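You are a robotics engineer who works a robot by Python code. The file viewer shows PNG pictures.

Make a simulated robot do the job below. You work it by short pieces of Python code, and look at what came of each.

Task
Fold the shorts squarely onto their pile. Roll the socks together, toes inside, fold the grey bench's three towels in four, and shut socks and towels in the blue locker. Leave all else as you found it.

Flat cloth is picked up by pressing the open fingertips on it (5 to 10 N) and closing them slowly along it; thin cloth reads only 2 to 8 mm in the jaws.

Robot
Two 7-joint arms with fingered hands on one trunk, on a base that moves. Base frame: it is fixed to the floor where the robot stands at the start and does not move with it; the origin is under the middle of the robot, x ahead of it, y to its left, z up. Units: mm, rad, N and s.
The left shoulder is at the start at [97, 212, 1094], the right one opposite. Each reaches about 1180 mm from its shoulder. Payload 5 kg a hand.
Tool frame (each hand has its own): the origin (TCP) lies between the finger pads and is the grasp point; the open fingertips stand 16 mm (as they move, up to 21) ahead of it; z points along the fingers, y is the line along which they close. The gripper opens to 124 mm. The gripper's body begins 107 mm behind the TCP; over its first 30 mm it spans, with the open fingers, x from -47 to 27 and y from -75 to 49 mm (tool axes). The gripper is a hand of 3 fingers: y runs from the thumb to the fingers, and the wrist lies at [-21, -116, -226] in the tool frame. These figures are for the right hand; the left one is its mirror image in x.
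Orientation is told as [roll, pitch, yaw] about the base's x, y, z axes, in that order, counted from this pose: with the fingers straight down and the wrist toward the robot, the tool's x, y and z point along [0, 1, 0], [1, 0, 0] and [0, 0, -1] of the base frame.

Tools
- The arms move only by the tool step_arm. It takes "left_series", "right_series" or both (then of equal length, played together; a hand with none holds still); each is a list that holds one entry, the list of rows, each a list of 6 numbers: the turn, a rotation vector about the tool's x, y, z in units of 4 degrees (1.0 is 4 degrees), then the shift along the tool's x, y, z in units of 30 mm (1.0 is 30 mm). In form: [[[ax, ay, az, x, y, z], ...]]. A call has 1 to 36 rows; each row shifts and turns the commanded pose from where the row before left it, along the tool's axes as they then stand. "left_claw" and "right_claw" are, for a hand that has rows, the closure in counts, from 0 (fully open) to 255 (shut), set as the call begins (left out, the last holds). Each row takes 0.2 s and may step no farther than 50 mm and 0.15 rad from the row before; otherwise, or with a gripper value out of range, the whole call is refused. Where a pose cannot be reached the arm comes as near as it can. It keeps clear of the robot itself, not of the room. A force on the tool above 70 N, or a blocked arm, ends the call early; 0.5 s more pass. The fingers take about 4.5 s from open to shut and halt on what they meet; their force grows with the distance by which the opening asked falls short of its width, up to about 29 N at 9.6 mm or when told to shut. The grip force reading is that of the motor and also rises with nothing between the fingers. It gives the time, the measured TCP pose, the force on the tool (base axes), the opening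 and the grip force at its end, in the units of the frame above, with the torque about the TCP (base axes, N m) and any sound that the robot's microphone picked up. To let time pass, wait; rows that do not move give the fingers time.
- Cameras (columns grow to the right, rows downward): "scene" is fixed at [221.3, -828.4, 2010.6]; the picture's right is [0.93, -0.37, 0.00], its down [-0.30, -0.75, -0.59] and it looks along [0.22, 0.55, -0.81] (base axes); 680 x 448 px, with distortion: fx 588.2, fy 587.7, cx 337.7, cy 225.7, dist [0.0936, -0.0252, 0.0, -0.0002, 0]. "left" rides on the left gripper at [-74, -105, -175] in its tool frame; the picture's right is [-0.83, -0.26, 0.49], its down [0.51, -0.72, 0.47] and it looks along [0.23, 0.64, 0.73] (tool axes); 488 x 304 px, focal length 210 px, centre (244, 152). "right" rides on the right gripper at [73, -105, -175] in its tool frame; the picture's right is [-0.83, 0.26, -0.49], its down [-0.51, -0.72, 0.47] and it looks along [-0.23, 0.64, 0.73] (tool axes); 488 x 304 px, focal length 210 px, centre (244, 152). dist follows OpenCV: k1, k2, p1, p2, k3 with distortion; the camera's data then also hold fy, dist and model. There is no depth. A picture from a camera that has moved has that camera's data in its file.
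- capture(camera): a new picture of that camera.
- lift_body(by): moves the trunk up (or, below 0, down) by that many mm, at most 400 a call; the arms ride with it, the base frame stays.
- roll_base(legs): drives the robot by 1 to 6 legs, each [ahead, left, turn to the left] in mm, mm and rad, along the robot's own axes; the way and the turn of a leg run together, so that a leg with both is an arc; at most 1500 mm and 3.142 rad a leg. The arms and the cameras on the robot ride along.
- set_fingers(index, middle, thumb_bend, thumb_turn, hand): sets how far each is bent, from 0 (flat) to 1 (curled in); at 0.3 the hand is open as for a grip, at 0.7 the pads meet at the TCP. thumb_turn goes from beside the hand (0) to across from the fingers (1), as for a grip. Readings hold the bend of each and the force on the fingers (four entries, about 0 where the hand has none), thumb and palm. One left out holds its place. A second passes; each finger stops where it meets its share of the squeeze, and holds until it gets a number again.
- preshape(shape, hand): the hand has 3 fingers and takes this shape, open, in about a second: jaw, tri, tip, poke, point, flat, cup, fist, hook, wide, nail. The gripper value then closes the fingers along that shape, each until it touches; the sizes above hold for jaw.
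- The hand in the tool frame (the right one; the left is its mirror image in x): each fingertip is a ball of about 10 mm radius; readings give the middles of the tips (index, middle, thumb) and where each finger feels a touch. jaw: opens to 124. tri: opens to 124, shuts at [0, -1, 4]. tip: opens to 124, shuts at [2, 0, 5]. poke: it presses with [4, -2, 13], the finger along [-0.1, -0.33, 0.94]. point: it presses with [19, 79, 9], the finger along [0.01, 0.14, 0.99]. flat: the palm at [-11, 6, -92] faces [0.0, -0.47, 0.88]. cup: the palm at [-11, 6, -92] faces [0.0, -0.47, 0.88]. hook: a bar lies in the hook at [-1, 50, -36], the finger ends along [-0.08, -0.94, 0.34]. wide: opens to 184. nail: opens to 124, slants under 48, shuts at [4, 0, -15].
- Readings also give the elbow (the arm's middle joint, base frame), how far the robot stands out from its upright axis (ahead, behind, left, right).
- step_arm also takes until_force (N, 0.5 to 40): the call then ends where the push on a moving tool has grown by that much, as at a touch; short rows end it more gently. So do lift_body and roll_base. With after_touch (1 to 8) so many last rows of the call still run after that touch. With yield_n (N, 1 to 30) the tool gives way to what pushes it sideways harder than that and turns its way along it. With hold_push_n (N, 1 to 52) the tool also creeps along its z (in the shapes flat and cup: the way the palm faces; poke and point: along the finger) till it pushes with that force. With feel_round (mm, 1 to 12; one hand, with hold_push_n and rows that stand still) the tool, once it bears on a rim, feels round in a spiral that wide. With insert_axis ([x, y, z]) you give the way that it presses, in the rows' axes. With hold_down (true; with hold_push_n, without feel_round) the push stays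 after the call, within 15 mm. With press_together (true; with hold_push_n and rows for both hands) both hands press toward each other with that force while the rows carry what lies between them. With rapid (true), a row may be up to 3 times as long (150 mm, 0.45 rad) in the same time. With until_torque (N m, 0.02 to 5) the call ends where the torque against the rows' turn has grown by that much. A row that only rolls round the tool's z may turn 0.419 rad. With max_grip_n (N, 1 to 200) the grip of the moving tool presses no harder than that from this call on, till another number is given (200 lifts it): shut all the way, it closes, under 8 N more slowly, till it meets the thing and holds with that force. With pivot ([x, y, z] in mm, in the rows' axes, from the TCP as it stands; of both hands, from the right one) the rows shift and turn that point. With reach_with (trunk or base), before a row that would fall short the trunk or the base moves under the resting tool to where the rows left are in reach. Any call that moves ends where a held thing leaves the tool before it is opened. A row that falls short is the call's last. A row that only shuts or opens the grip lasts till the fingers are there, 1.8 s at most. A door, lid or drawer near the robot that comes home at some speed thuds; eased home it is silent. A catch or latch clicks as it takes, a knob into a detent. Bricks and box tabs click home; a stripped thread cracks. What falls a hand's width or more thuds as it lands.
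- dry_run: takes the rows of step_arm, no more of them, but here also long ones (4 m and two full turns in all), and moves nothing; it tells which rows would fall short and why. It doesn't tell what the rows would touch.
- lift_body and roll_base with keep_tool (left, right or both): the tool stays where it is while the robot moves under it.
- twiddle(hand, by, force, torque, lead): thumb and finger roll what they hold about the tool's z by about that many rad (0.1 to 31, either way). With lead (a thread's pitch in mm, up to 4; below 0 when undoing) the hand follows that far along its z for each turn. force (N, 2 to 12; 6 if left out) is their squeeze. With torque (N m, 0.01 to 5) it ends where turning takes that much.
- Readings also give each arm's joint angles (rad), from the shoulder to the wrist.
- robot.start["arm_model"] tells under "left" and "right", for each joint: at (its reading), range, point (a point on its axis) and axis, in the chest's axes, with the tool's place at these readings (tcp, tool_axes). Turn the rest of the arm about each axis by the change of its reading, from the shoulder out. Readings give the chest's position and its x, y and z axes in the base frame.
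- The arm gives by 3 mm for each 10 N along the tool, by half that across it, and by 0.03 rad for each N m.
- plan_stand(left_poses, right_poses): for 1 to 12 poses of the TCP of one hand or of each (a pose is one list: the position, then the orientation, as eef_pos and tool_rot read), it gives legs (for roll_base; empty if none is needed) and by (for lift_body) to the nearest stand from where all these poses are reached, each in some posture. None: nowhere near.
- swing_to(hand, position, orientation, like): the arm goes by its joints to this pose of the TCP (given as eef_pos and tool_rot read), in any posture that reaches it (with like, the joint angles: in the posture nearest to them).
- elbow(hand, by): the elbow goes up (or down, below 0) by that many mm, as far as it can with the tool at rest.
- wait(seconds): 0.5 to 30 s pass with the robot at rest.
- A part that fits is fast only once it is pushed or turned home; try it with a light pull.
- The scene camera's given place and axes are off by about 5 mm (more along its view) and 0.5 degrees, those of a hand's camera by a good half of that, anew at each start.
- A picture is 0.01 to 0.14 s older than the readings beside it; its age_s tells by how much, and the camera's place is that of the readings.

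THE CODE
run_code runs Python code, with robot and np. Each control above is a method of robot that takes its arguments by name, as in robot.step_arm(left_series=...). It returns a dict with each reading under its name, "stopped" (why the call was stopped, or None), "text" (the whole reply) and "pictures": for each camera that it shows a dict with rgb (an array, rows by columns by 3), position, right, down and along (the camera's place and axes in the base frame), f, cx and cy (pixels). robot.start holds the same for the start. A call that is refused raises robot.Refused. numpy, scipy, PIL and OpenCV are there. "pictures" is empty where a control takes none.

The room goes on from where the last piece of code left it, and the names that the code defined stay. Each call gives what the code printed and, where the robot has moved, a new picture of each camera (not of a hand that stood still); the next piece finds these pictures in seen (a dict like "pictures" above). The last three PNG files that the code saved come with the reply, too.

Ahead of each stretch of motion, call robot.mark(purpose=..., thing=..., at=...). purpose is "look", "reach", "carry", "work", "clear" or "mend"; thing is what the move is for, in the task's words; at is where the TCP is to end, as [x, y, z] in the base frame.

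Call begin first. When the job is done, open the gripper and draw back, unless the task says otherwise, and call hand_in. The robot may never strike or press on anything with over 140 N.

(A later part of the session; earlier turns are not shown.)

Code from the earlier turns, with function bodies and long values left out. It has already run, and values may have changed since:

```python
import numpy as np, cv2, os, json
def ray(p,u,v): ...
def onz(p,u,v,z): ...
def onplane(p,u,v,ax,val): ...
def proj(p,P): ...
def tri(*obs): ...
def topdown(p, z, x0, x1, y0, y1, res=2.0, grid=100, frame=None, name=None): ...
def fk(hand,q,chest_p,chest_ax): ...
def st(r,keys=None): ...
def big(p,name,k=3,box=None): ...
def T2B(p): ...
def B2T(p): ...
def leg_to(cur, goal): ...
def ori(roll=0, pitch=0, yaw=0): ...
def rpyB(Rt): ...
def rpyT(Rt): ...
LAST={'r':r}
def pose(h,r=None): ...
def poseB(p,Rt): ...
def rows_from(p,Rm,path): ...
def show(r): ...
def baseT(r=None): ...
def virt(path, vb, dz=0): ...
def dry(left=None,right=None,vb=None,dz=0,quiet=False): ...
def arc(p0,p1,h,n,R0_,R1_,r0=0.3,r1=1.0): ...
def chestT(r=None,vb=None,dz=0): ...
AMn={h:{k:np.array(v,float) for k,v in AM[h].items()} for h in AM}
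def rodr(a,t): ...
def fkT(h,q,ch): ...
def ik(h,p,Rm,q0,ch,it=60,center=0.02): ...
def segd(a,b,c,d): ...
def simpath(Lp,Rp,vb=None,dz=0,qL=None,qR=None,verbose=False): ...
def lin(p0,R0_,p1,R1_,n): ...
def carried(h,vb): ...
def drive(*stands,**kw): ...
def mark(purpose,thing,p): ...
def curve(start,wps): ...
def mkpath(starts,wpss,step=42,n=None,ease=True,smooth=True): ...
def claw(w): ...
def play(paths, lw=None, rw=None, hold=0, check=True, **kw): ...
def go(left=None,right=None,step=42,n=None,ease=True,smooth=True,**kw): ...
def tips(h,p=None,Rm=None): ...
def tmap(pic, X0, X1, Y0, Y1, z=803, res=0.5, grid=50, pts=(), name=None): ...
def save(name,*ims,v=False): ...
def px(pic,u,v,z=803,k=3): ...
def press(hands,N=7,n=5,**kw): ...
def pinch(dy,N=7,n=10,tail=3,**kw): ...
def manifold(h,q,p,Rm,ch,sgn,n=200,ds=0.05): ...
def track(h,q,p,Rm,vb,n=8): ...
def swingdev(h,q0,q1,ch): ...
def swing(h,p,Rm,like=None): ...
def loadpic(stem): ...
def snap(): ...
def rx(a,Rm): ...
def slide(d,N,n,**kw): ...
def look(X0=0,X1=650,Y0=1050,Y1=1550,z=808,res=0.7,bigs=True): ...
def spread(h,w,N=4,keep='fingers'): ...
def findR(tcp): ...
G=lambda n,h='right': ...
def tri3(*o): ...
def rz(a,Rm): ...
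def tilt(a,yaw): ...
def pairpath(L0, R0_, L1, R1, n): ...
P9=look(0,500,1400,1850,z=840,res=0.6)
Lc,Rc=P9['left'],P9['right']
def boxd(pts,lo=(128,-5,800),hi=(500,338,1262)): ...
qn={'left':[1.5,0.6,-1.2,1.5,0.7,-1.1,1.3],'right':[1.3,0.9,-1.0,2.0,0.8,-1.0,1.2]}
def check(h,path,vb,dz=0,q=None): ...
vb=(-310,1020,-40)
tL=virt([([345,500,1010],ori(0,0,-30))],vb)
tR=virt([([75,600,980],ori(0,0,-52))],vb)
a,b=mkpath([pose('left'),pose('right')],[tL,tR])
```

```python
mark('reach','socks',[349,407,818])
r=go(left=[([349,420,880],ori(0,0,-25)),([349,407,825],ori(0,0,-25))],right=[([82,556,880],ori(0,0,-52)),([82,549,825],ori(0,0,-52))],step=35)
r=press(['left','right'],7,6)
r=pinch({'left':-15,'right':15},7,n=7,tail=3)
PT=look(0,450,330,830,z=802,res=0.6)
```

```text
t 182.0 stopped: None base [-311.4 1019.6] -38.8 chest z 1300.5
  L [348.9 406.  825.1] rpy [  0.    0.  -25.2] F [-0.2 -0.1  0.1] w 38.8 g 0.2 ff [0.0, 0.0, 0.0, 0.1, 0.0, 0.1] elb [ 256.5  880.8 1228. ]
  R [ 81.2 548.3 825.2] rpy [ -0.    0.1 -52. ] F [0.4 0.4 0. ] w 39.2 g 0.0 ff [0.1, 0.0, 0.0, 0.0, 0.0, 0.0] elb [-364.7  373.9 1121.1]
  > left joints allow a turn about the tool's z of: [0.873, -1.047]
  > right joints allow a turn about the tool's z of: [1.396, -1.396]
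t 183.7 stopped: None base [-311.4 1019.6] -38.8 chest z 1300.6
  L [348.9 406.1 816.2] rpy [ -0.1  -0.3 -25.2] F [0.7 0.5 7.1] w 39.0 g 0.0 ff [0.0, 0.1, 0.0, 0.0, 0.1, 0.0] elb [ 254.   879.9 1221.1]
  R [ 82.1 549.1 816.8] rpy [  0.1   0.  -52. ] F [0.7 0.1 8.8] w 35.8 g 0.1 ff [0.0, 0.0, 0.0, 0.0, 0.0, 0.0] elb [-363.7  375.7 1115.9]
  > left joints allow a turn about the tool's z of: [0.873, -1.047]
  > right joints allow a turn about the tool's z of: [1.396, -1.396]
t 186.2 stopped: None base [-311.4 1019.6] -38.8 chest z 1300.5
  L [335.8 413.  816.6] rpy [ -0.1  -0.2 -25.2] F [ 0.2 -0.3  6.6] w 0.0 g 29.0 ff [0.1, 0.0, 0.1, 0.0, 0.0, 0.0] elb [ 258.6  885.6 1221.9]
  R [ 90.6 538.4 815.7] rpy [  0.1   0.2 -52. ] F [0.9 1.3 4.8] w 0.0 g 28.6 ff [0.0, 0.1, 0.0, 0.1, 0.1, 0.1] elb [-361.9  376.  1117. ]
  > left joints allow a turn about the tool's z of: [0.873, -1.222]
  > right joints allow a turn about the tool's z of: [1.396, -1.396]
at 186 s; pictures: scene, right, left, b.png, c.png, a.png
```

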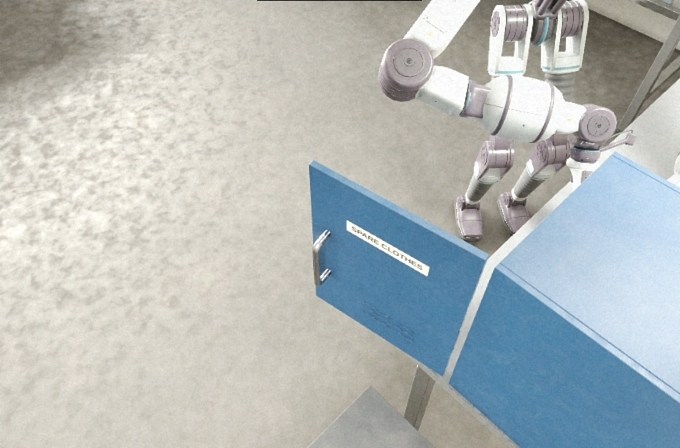

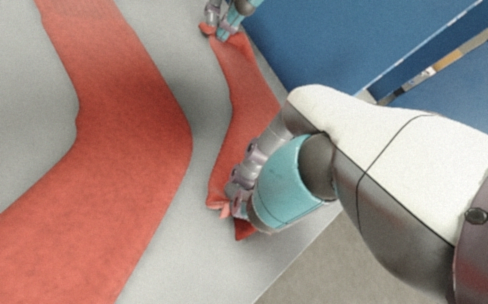

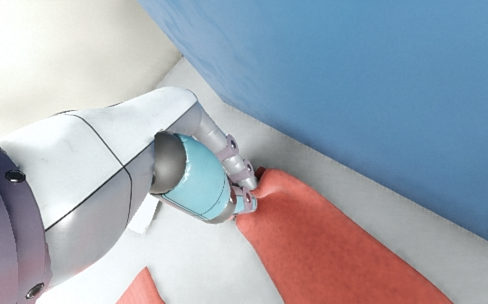

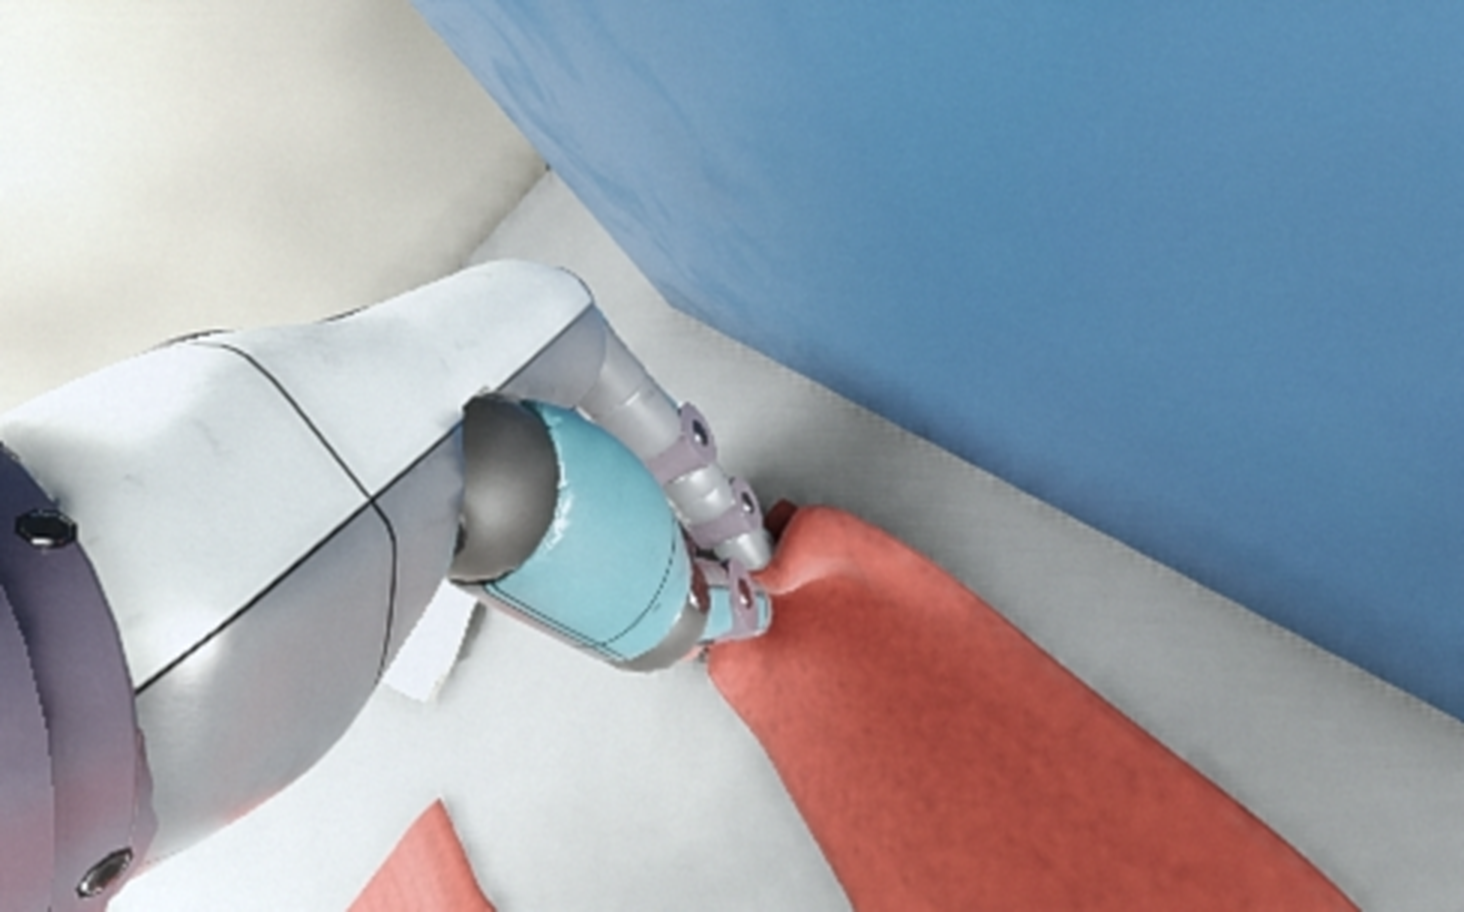

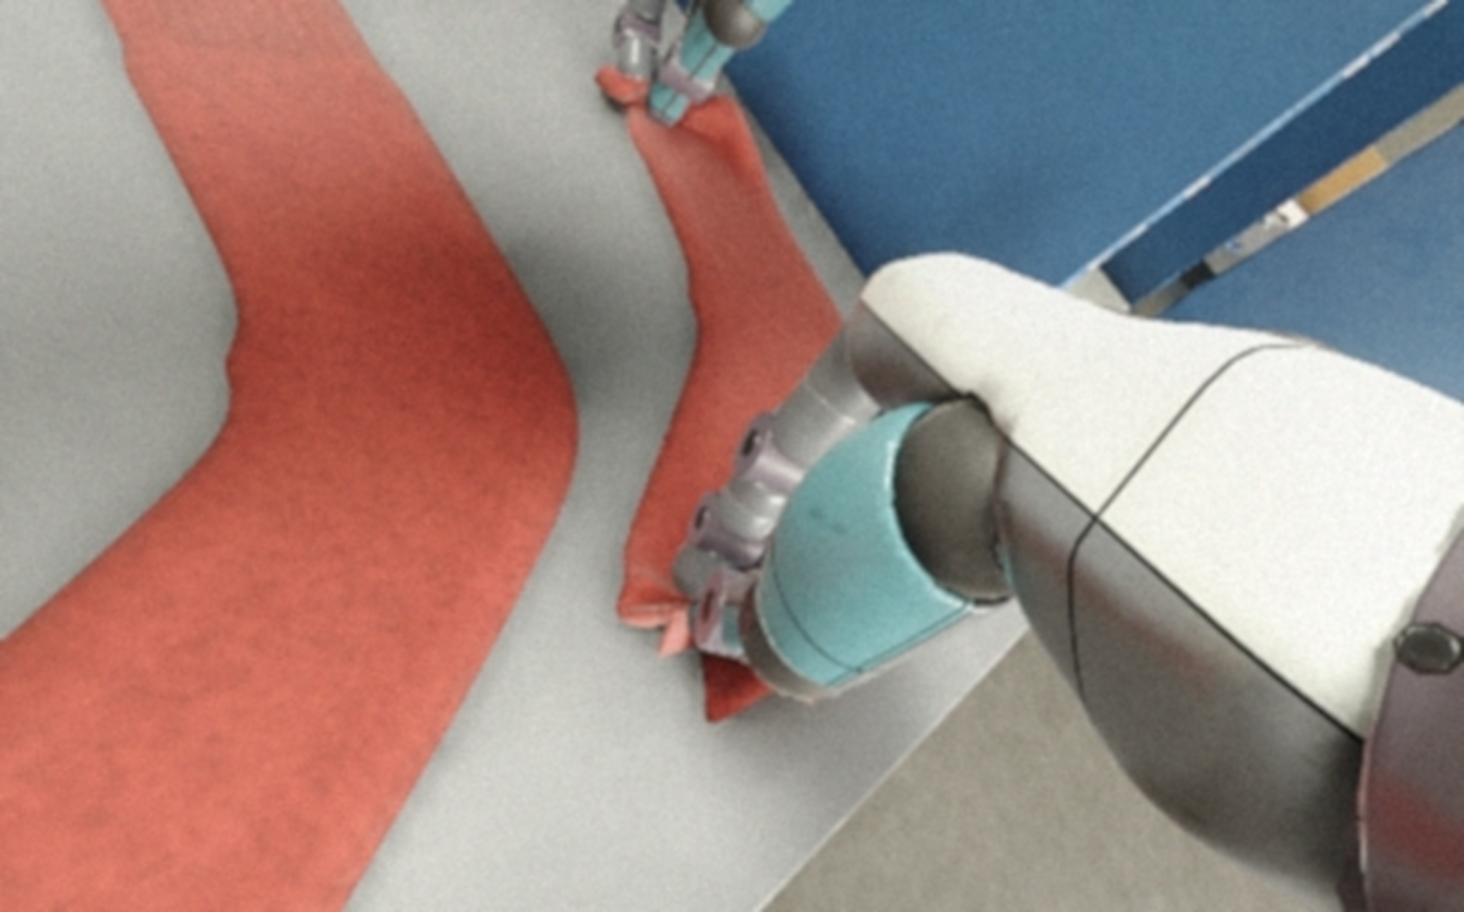

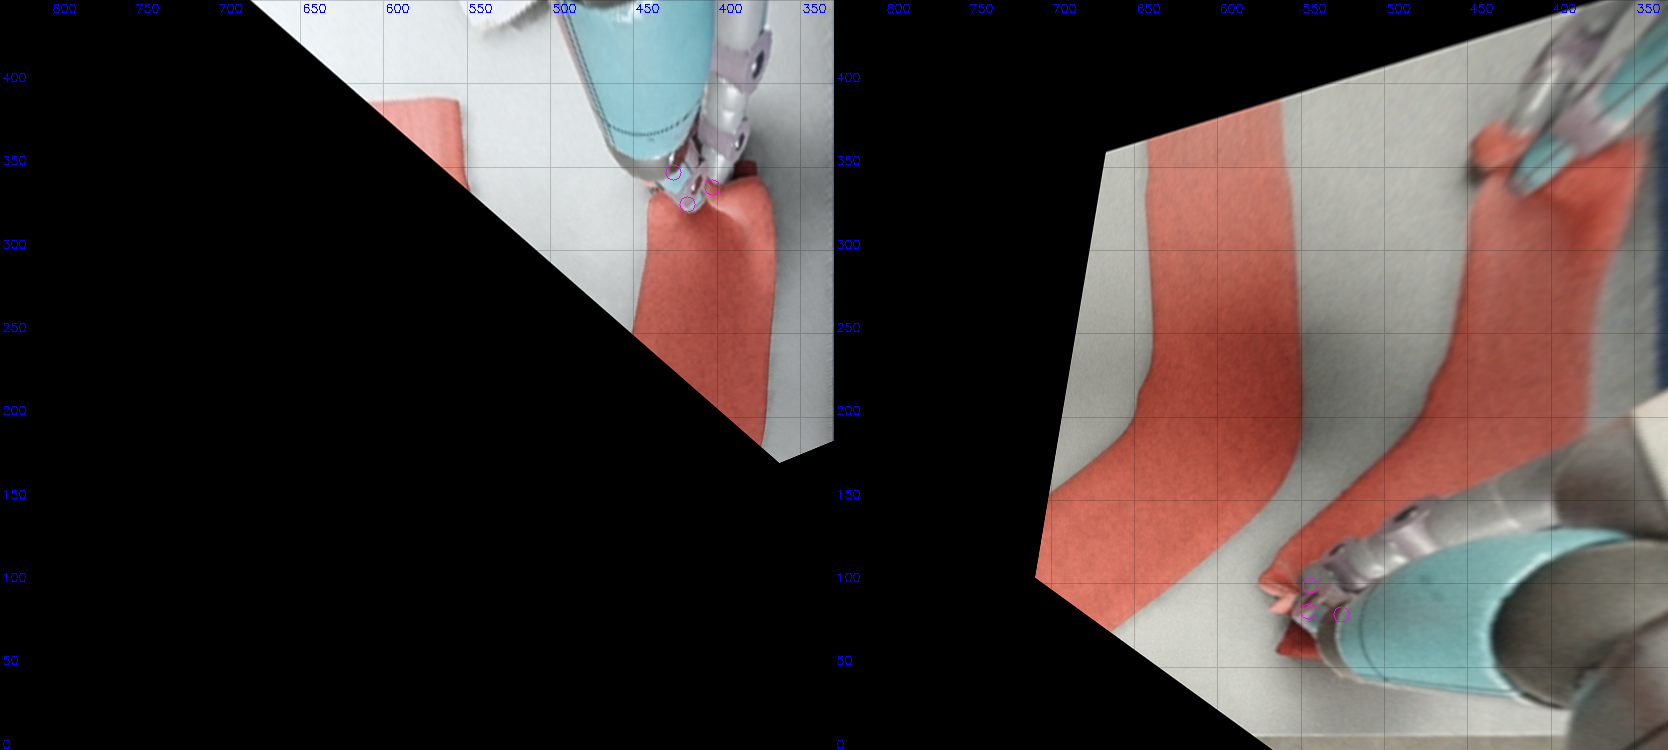

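```python
mark('carry','socks',[337,606,826])
oL,oR=ori(0,0,-25),ori(0,0,-52)
r=go(left=[([333,435,868],oL),([331,530,885],oL),([333,590,858],oL),([335,604,838],oL)],right=[([93,560,868],oR),([94,645,885],oR),([92,702,858],oR),([91,716,838],oR)],step=22)
PT=look(0,450,430,930,z=805,res=0.6)
```

```text
t 190.0 stopped: None base [-311.4 1019.6] -38.8 chest z 1301.0
  L [334.  603.1 834.4] rpy [  0.    0.2 -24.7] F [ 0.1 -0.3  0.3] w 0.0 g 28.9 ff [0.0, 0.1, 0.0, 0.0, 0.0, 0.0] elb [ 332.9 1051.6 1264. ]
  R [ 90.6 714.6 835.1] rpy [ -0.2  -0.1 -52. ] F [0.3 0.5 0. ] w 0.0 g 29.5 ff [0.0, 0.1, 0.0, 0.0, 0.1, 0.0] elb [-247.8  428.7 1064.1]
  > left joints allow a turn about the tool's z of: [1.047, -1.745]
  > right joints allow a turn about the tool's z of: [0.873, -1.745]
at 191 s; pictures: scene, right, left, b.png, c.png, a.png
```

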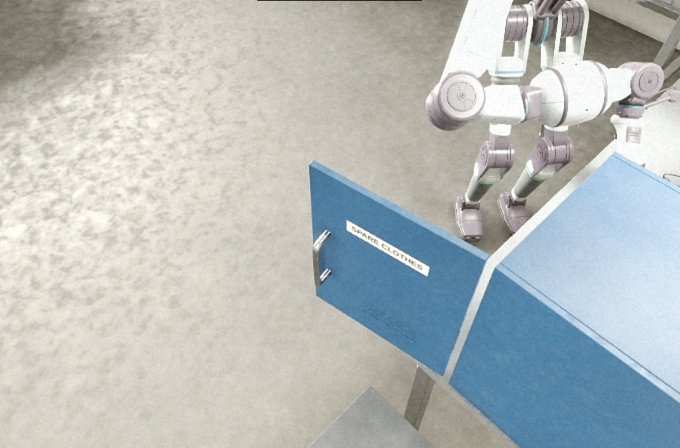

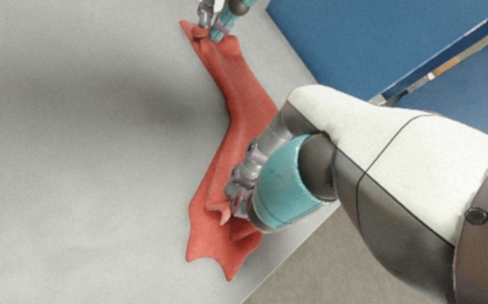

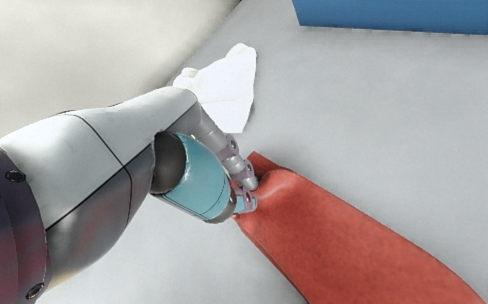

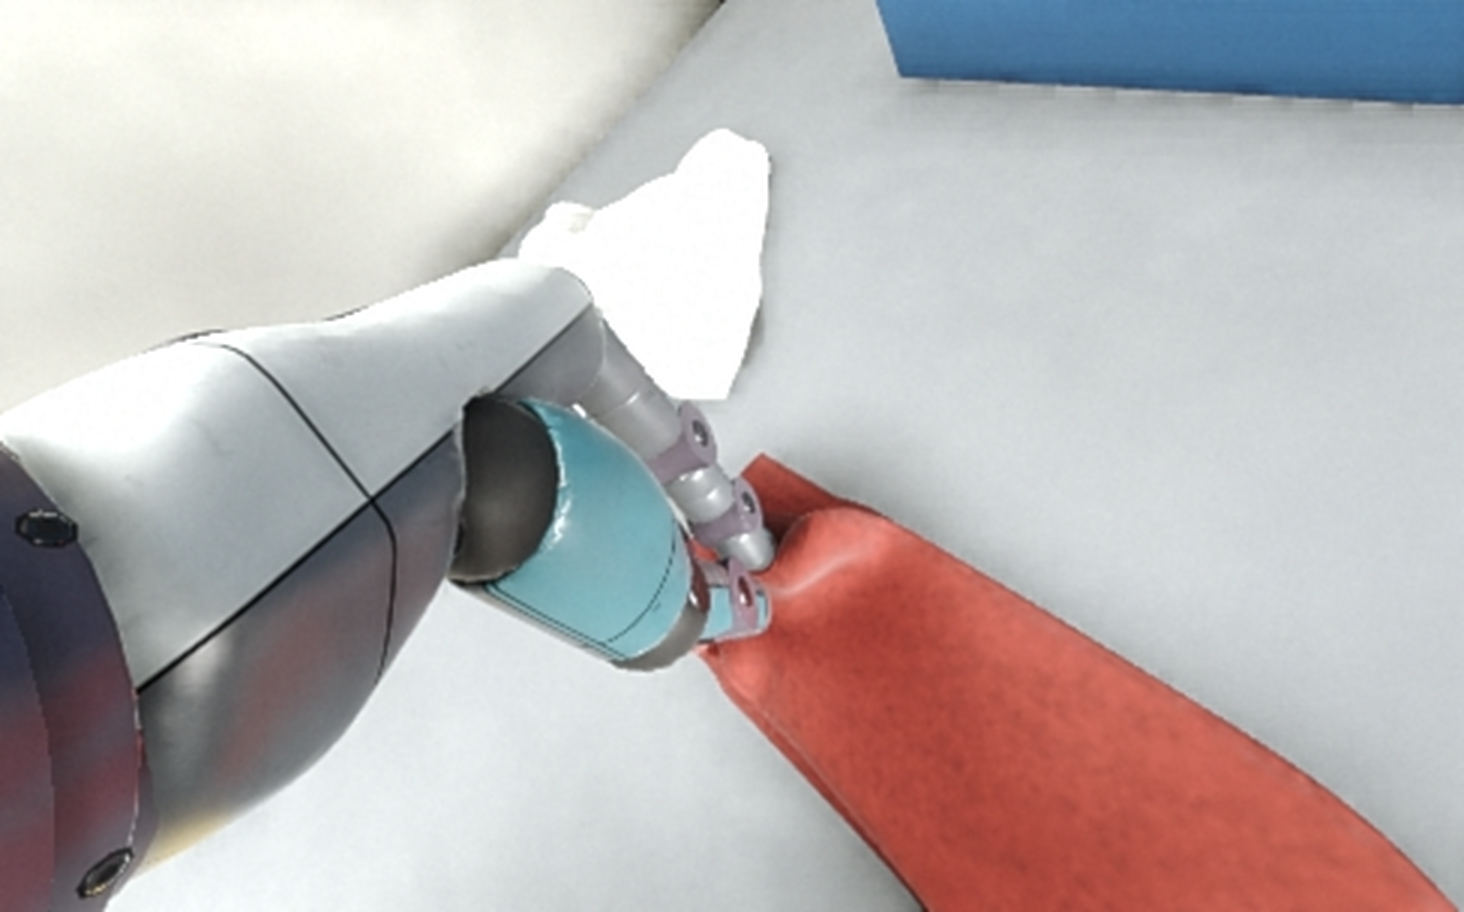

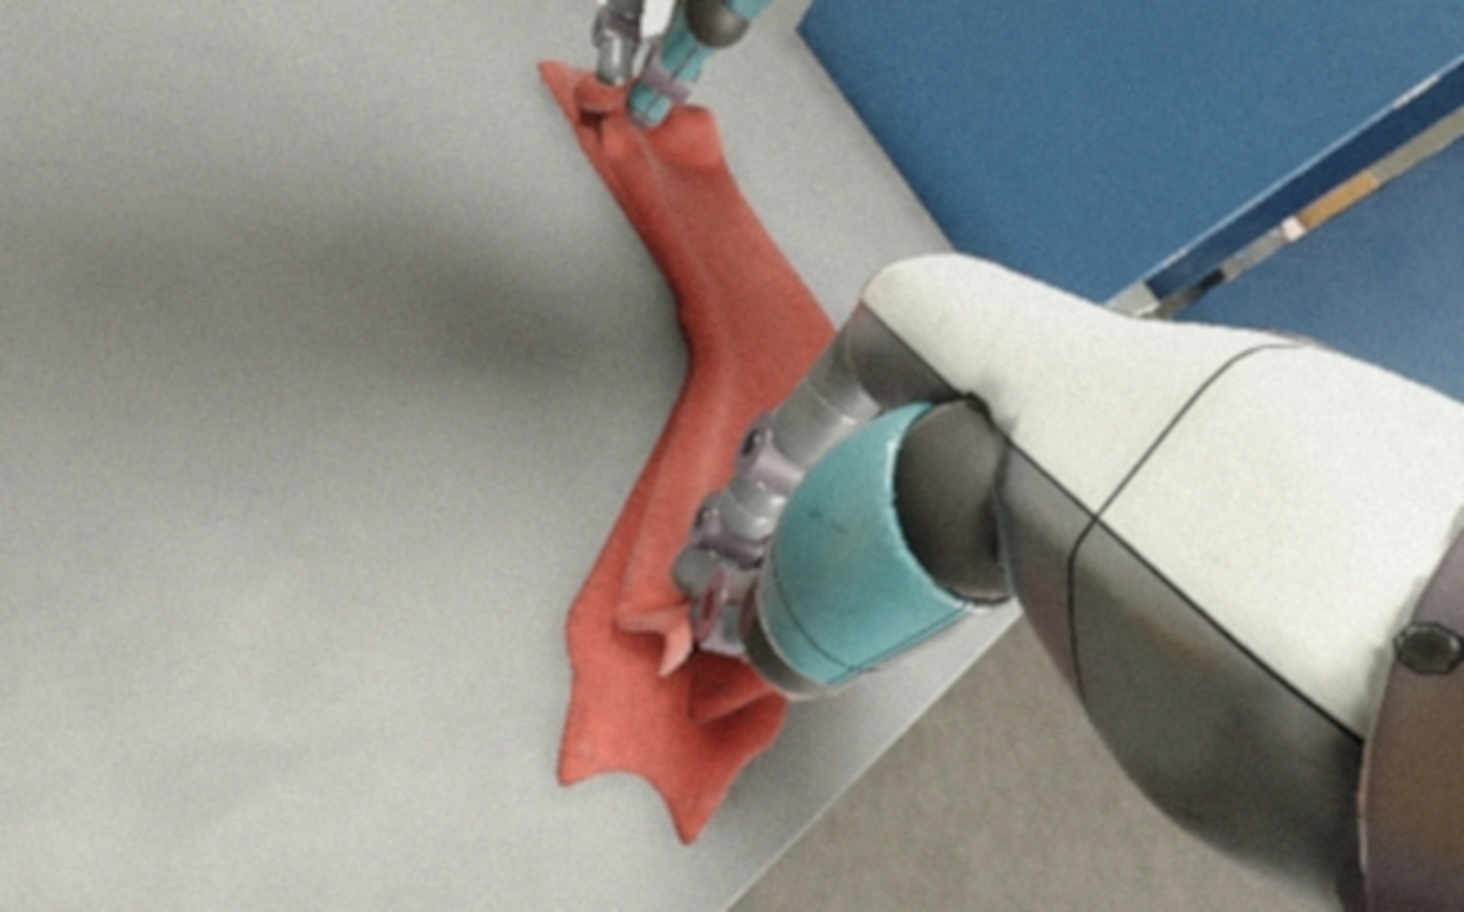

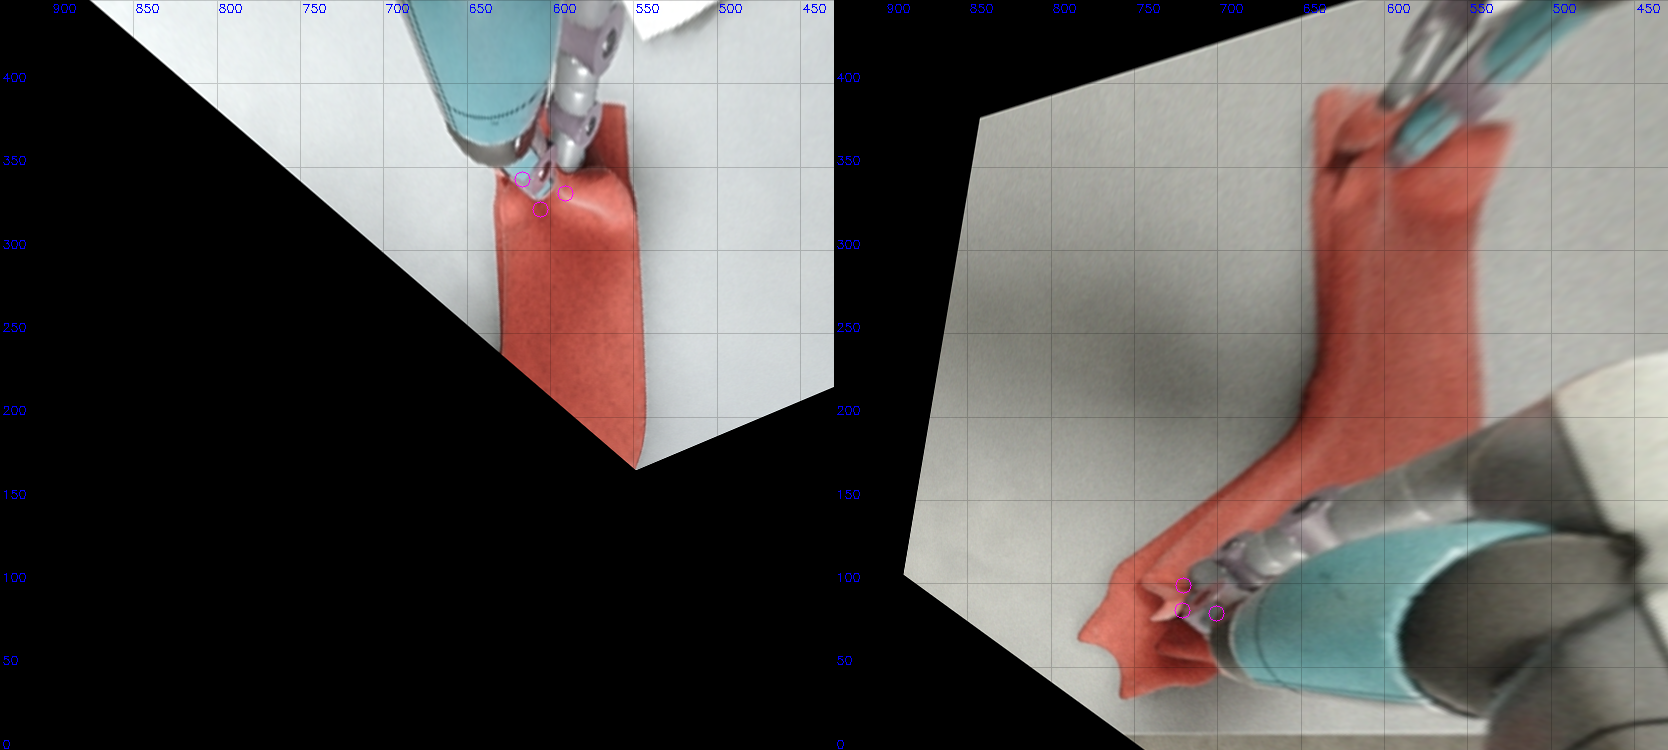

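```python
r=go(left=[([336,608,821],oL)],right=[([89,720,821],oR)],step=8,ease=False)
r=show(robot.step_arm(left_series=[[[0,0,0,0,2.3/30,0]]*8+[[0.]*6]],right_series=[[[0,0,0,0,-2.3/30,0]]*8+[[0.]*6]],left_claw=claw(44),right_claw=claw(44)))
mark('clear','socks',[60,520,900])
pL,_=pose('left');pR,_=pose('right')
Lp=[(pL+[0,0,35],oL),([260,720,930],ori(0,0,-40)),([100,770,930],ori(0,0,-52))]
Rp=[(pR+[0,0,35],oR),([20,610,920],ori(0,0,-20)),([-20,520,900],tilt(10,15))]
a,b=mkpath([pose('left'),pose('right')],[Lp,Rp]);print(simpath(a,b))
r=go(left=Lp,right=Rp,step=35)
PT=look(0,450,430,930,z=805,res=0.6)
```

```text
t 194.1 stopped: None base [-311.4 1019.6] -38.8 chest z 1301.1
  L [335.7 608.4 821.4] rpy [  0.1   0.2 -25.3] F [0.  0.  1.4] w 0.0 g 29.1 ff [0.0, 0.0, 0.1, 0.1, 0.0, 0.0] elb [ 333.6 1055.7 1256. ]
  R [ 89.4 720.5 821. ] rpy [  0.3   0.  -52. ] F [0.5 0.3 0.7] w 0.0 g 28.9 ff [0.1, 0.1, 0.1, 0.1, 0.0, 0.0] elb [-250.5  432.7 1055. ]
  > left joints allow a turn about the tool's z of: [1.047, -1.745]
  > right joints allow a turn about the tool's z of: [0.873, -1.745]
t 196.4 stopped: None base [-311.4 1019.6] -38.8 chest z 1300.7
  L [352.5 600.  820.5] rpy [  0.1   0.2 -25.3] F [0.2 0.6 0.1] w 44.2 g 0.1 ff [0.0, 0.0, 0.0, 0.0, 0.0, 0.0] elb [ 332.1 1053.  1253.9]
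  R [ 78.1 734.4 820.3] rpy [  0.3   0.  -52. ] F [0.9 0.4 0.4] w 44.8 g 0.1 ff [0.0, 0.1, 0.0, 0.0, 0.0, 0.1] elb [-247.6  437.1 1049.9]
  > left joints allow a turn about the tool's z of: [0.873, -1.92]
  > right joints allow a turn about the tool's z of: [0.873, -1.745]
({'left': np.float64(0.0), 'right': np.float64(0.0)}, 250)
t 200.7 stopped: None base [-311.4 1019.6] -38.8 chest z 1300.7
  L [ 99.  769.4 930.3] rpy [  0.1  -0.1 -51.8] F [0.2 0.  0. ] w 44.0 g 0.1 ff [0.1, 0.1, 0.0, 0.1, 0.1, 0.1] elb [ 343.8 1161.9 1307.9]
  R [-19.3 520.9 901.2] rpy [-0.1 -9.8 15.1] F [0.5 0.4 0. ] w 44.0 g 0.1 ff [0.0, 0.0, 0.0, 0.0, 0.0, 0.0] elb [-570.7  372.7 1249.2]
  > left joints allow a turn about the tool's z of: [1.047, -1.396]
  > right joints allow a turn about the tool's z of: [0.0, 0.0]
at 201 s; pictures: scene, right, left, b.png, c.png, a.png
```

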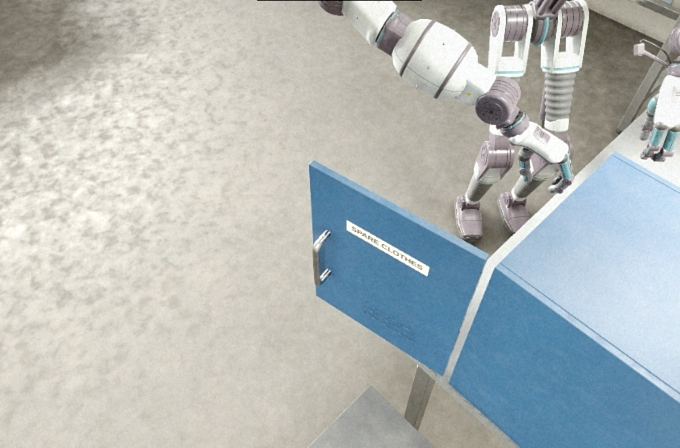

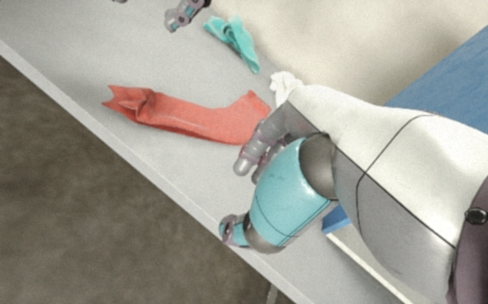

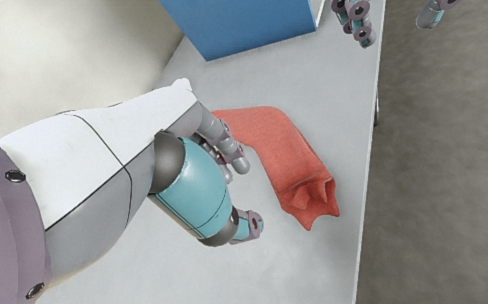

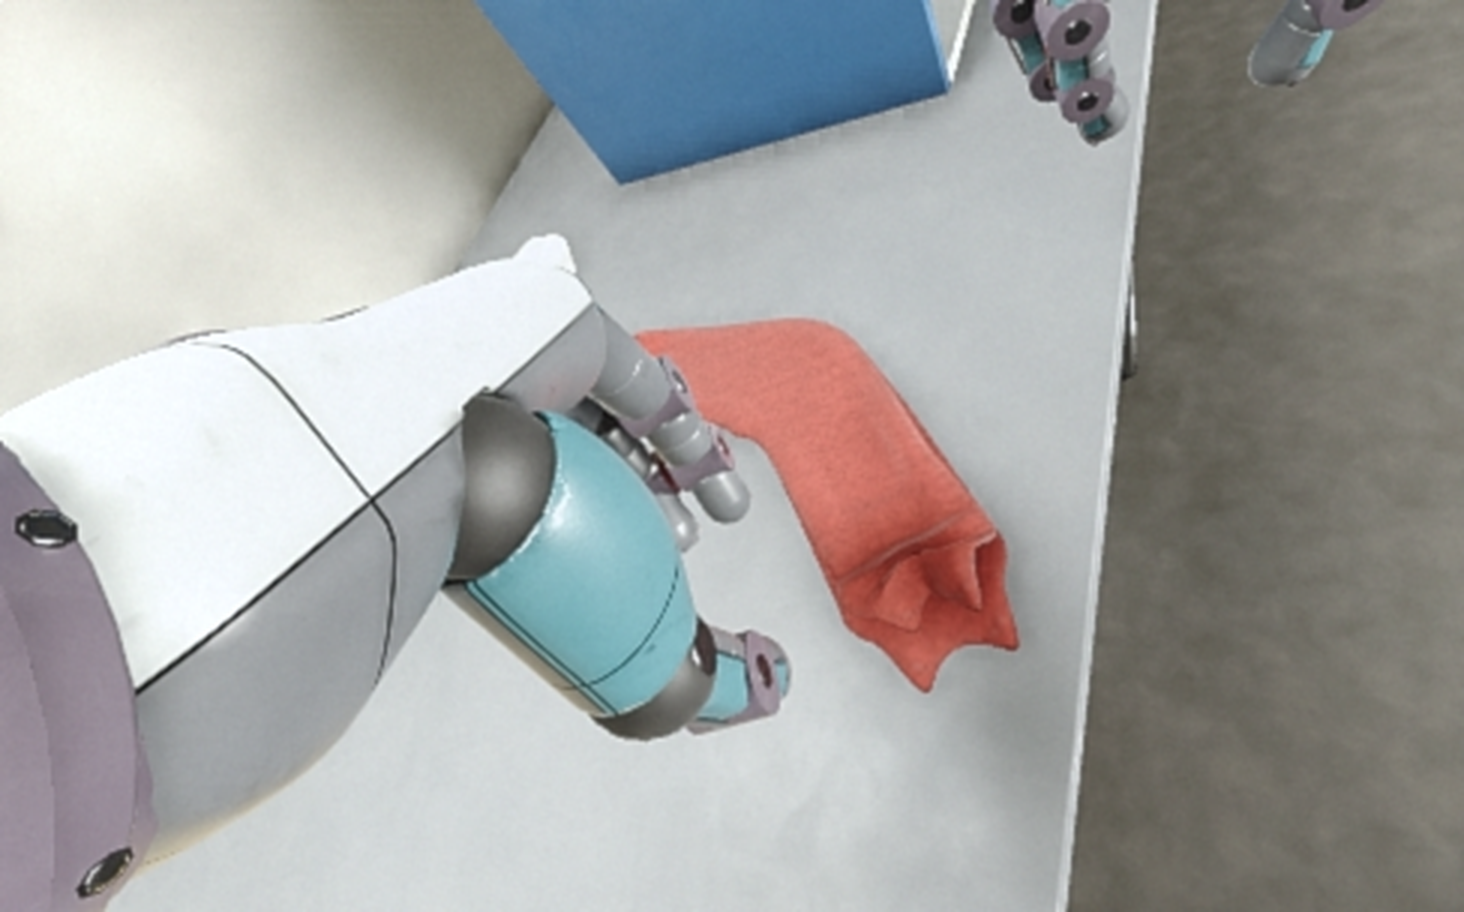

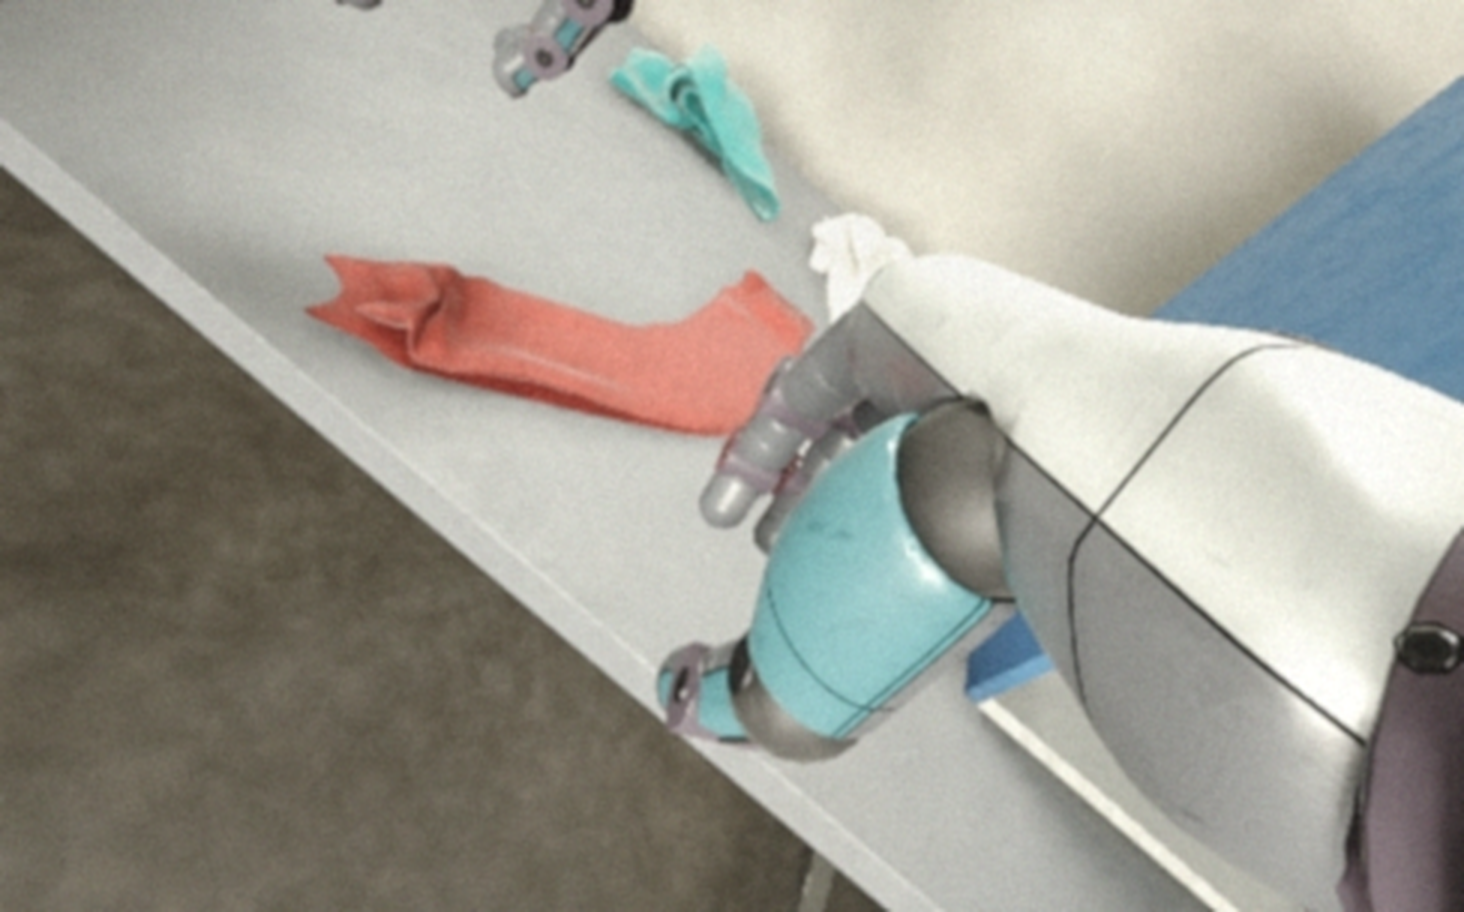

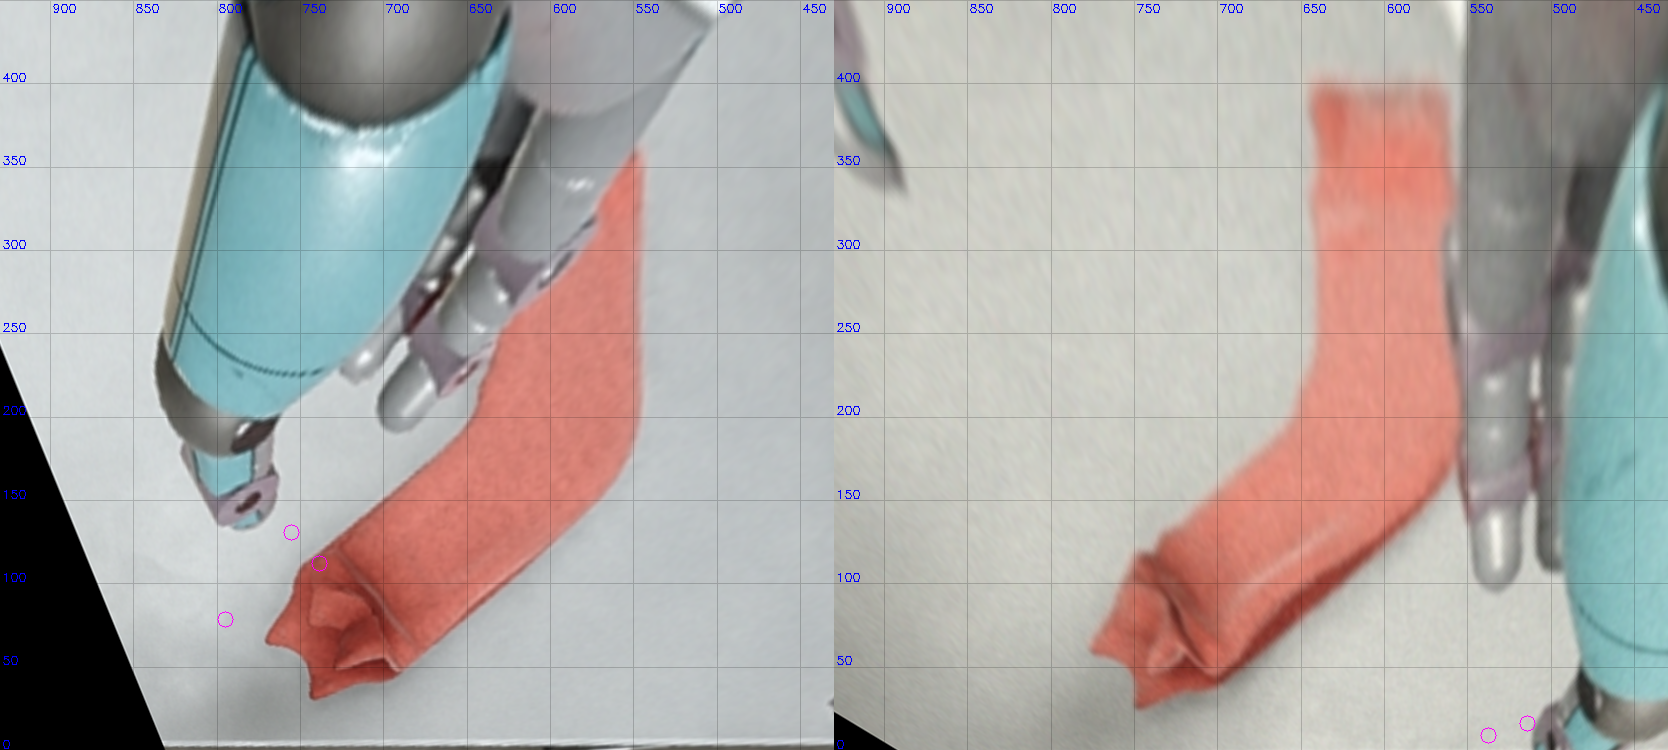

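```python
def score(h,path,vb,q0,dz=0):
    ch=chestT(vb=vb,dz=dz);q=np.array(q0);lo,hi=AMn[h]['range'].T;m=9;err=0;bd=1e9;qs=[]
    for p,Rm in path:
        q,e,er,pts=ik(h,np.array(p,float),Rm,q,ch,it=40);err=max(err,e+300*er);m=min(m,np.minimum(q-lo,hi-q).min());qs.append(q)
        P=pts[3]+(pts[5]-pts[3])*np.linspace(0,1,6)[:,None];bd=min(bd,np.hypot(P[:,0]-vb[0],P[:,1]-vb[1]).min())
    return round(err),round(m,2),round(bd),round(float(np.abs(np.diff(qs,axis=0)).max()),2),qs
path=[([0+40*(t<0),740,810+40*(t<0)],tilt(t,0)) for t in(0,35,68,35,0,-25,-50)]
for vb in [(-560,900,-20),(-620,900,-15),(-560,1000,-35),(-620,760,0),(-520,1100,-45),(-600,600,0),(-650,850,-25),(-480,1000,-50)]:
    print(vb,score('left',path,vb,qn['left'])[:4],score('right',path,vb,qn['right'])[:4])
print(LAST['r']['left_joint angles'],LAST['r']['right_joint angles'])
Lc=PT['left'];print([px(Lc,*uv,z=800) for uv in[(1058,905),(1105,450),(1150,20)]],[px(PT['right'],*uv,z=800) for uv in[(0,122),(500,533),(940,908)]])
```

```text
(-560, 900, -20) (0, np.float64(0.11), 313, 0.9) (0, np.float64(0.33), 349, 1.04)
(-620, 900, -15) (0, np.float64(0.14), 364, 0.85) (0, np.float64(0.33), 393, 1.04)
(-560, 1000, -35) (92, np.float64(0.0), 262, 1.09) (0, np.float64(0.38), 378, 1.51)
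(-620, 760, 0) (0, np.float64(0.29), 356, 0.89) (0, np.float64(0.29), 359, 0.89)
(-520, 1100, -45) (156, np.float64(0.0), 450, 1.0) (0, np.float64(0.4), 291, 0.88)
(-600, 600, 0) (0, np.float64(0.33), 383, 0.96) (0, np.float64(0.15), 321, 0.84)
(-650, 850, -25) (0, np.float64(0.26), 397, 0.86) (0, np.float64(0.31), 369, 1.08)
(-480, 1000, -50) (224, np.float64(0.0), 375, 1.15) (0, np.float64(0.3), 193, 1.09)
[2.047, 0.775, -2.103, 2.508, 0.546, -1.304, 1.756] [1.719, 1.309, -1.785, 2.225, 1.187, -0.447, 0.068]
[array([  5.2, 831.7, 800. ]), array([  5.7, 641.3, 800. ]), array([  6.2, 316.3, 800. ])] [array([ -0.7, 891. , 800. ]), array([  4.7, 606.7, 800. ]), array([  4.4, 334. , 800. ])]
at 201 s; pictures: none, as the robot has not moved
```

```python
pics=look(-50,450,480,900,z=805,res=1.5,bigs=True) if False else None
```

```text
at 201 s; pictures: none, as the robot has not moved
```

```python
pics=look(-50,450,480,900,z=805,res=0.8,bigs=True)
show(LAST['r'])
```

```text
t 200.7 stopped: None base [-311.4 1019.6] -38.8 chest z 1300.7
  L [ 99.  769.4 930.3] rpy [  0.1  -0.1 -51.8] F [0.2 0.  0. ] w 44.0 g 0.1 ff [0.1, 0.1, 0.0, 0.1, 0.1, 0.1] elb [ 343.8 1161.9 1307.9]
  R [-19.3 520.9 901.2] rpy [-0.1 -9.8 15.1] F [0.5 0.4 0. ] w 44.0 g 0.1 ff [0.0, 0.0, 0.0, 0.0, 0.0, 0.0] elb [-570.7  372.7 1249.2]
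  > left joints allow a turn about the tool's z of: [1.047, -1.396]
  > right joints allow a turn about the tool's z of: [0.0, 0.0]
at 201 s; pictures: b.png, c.png, a.png
```

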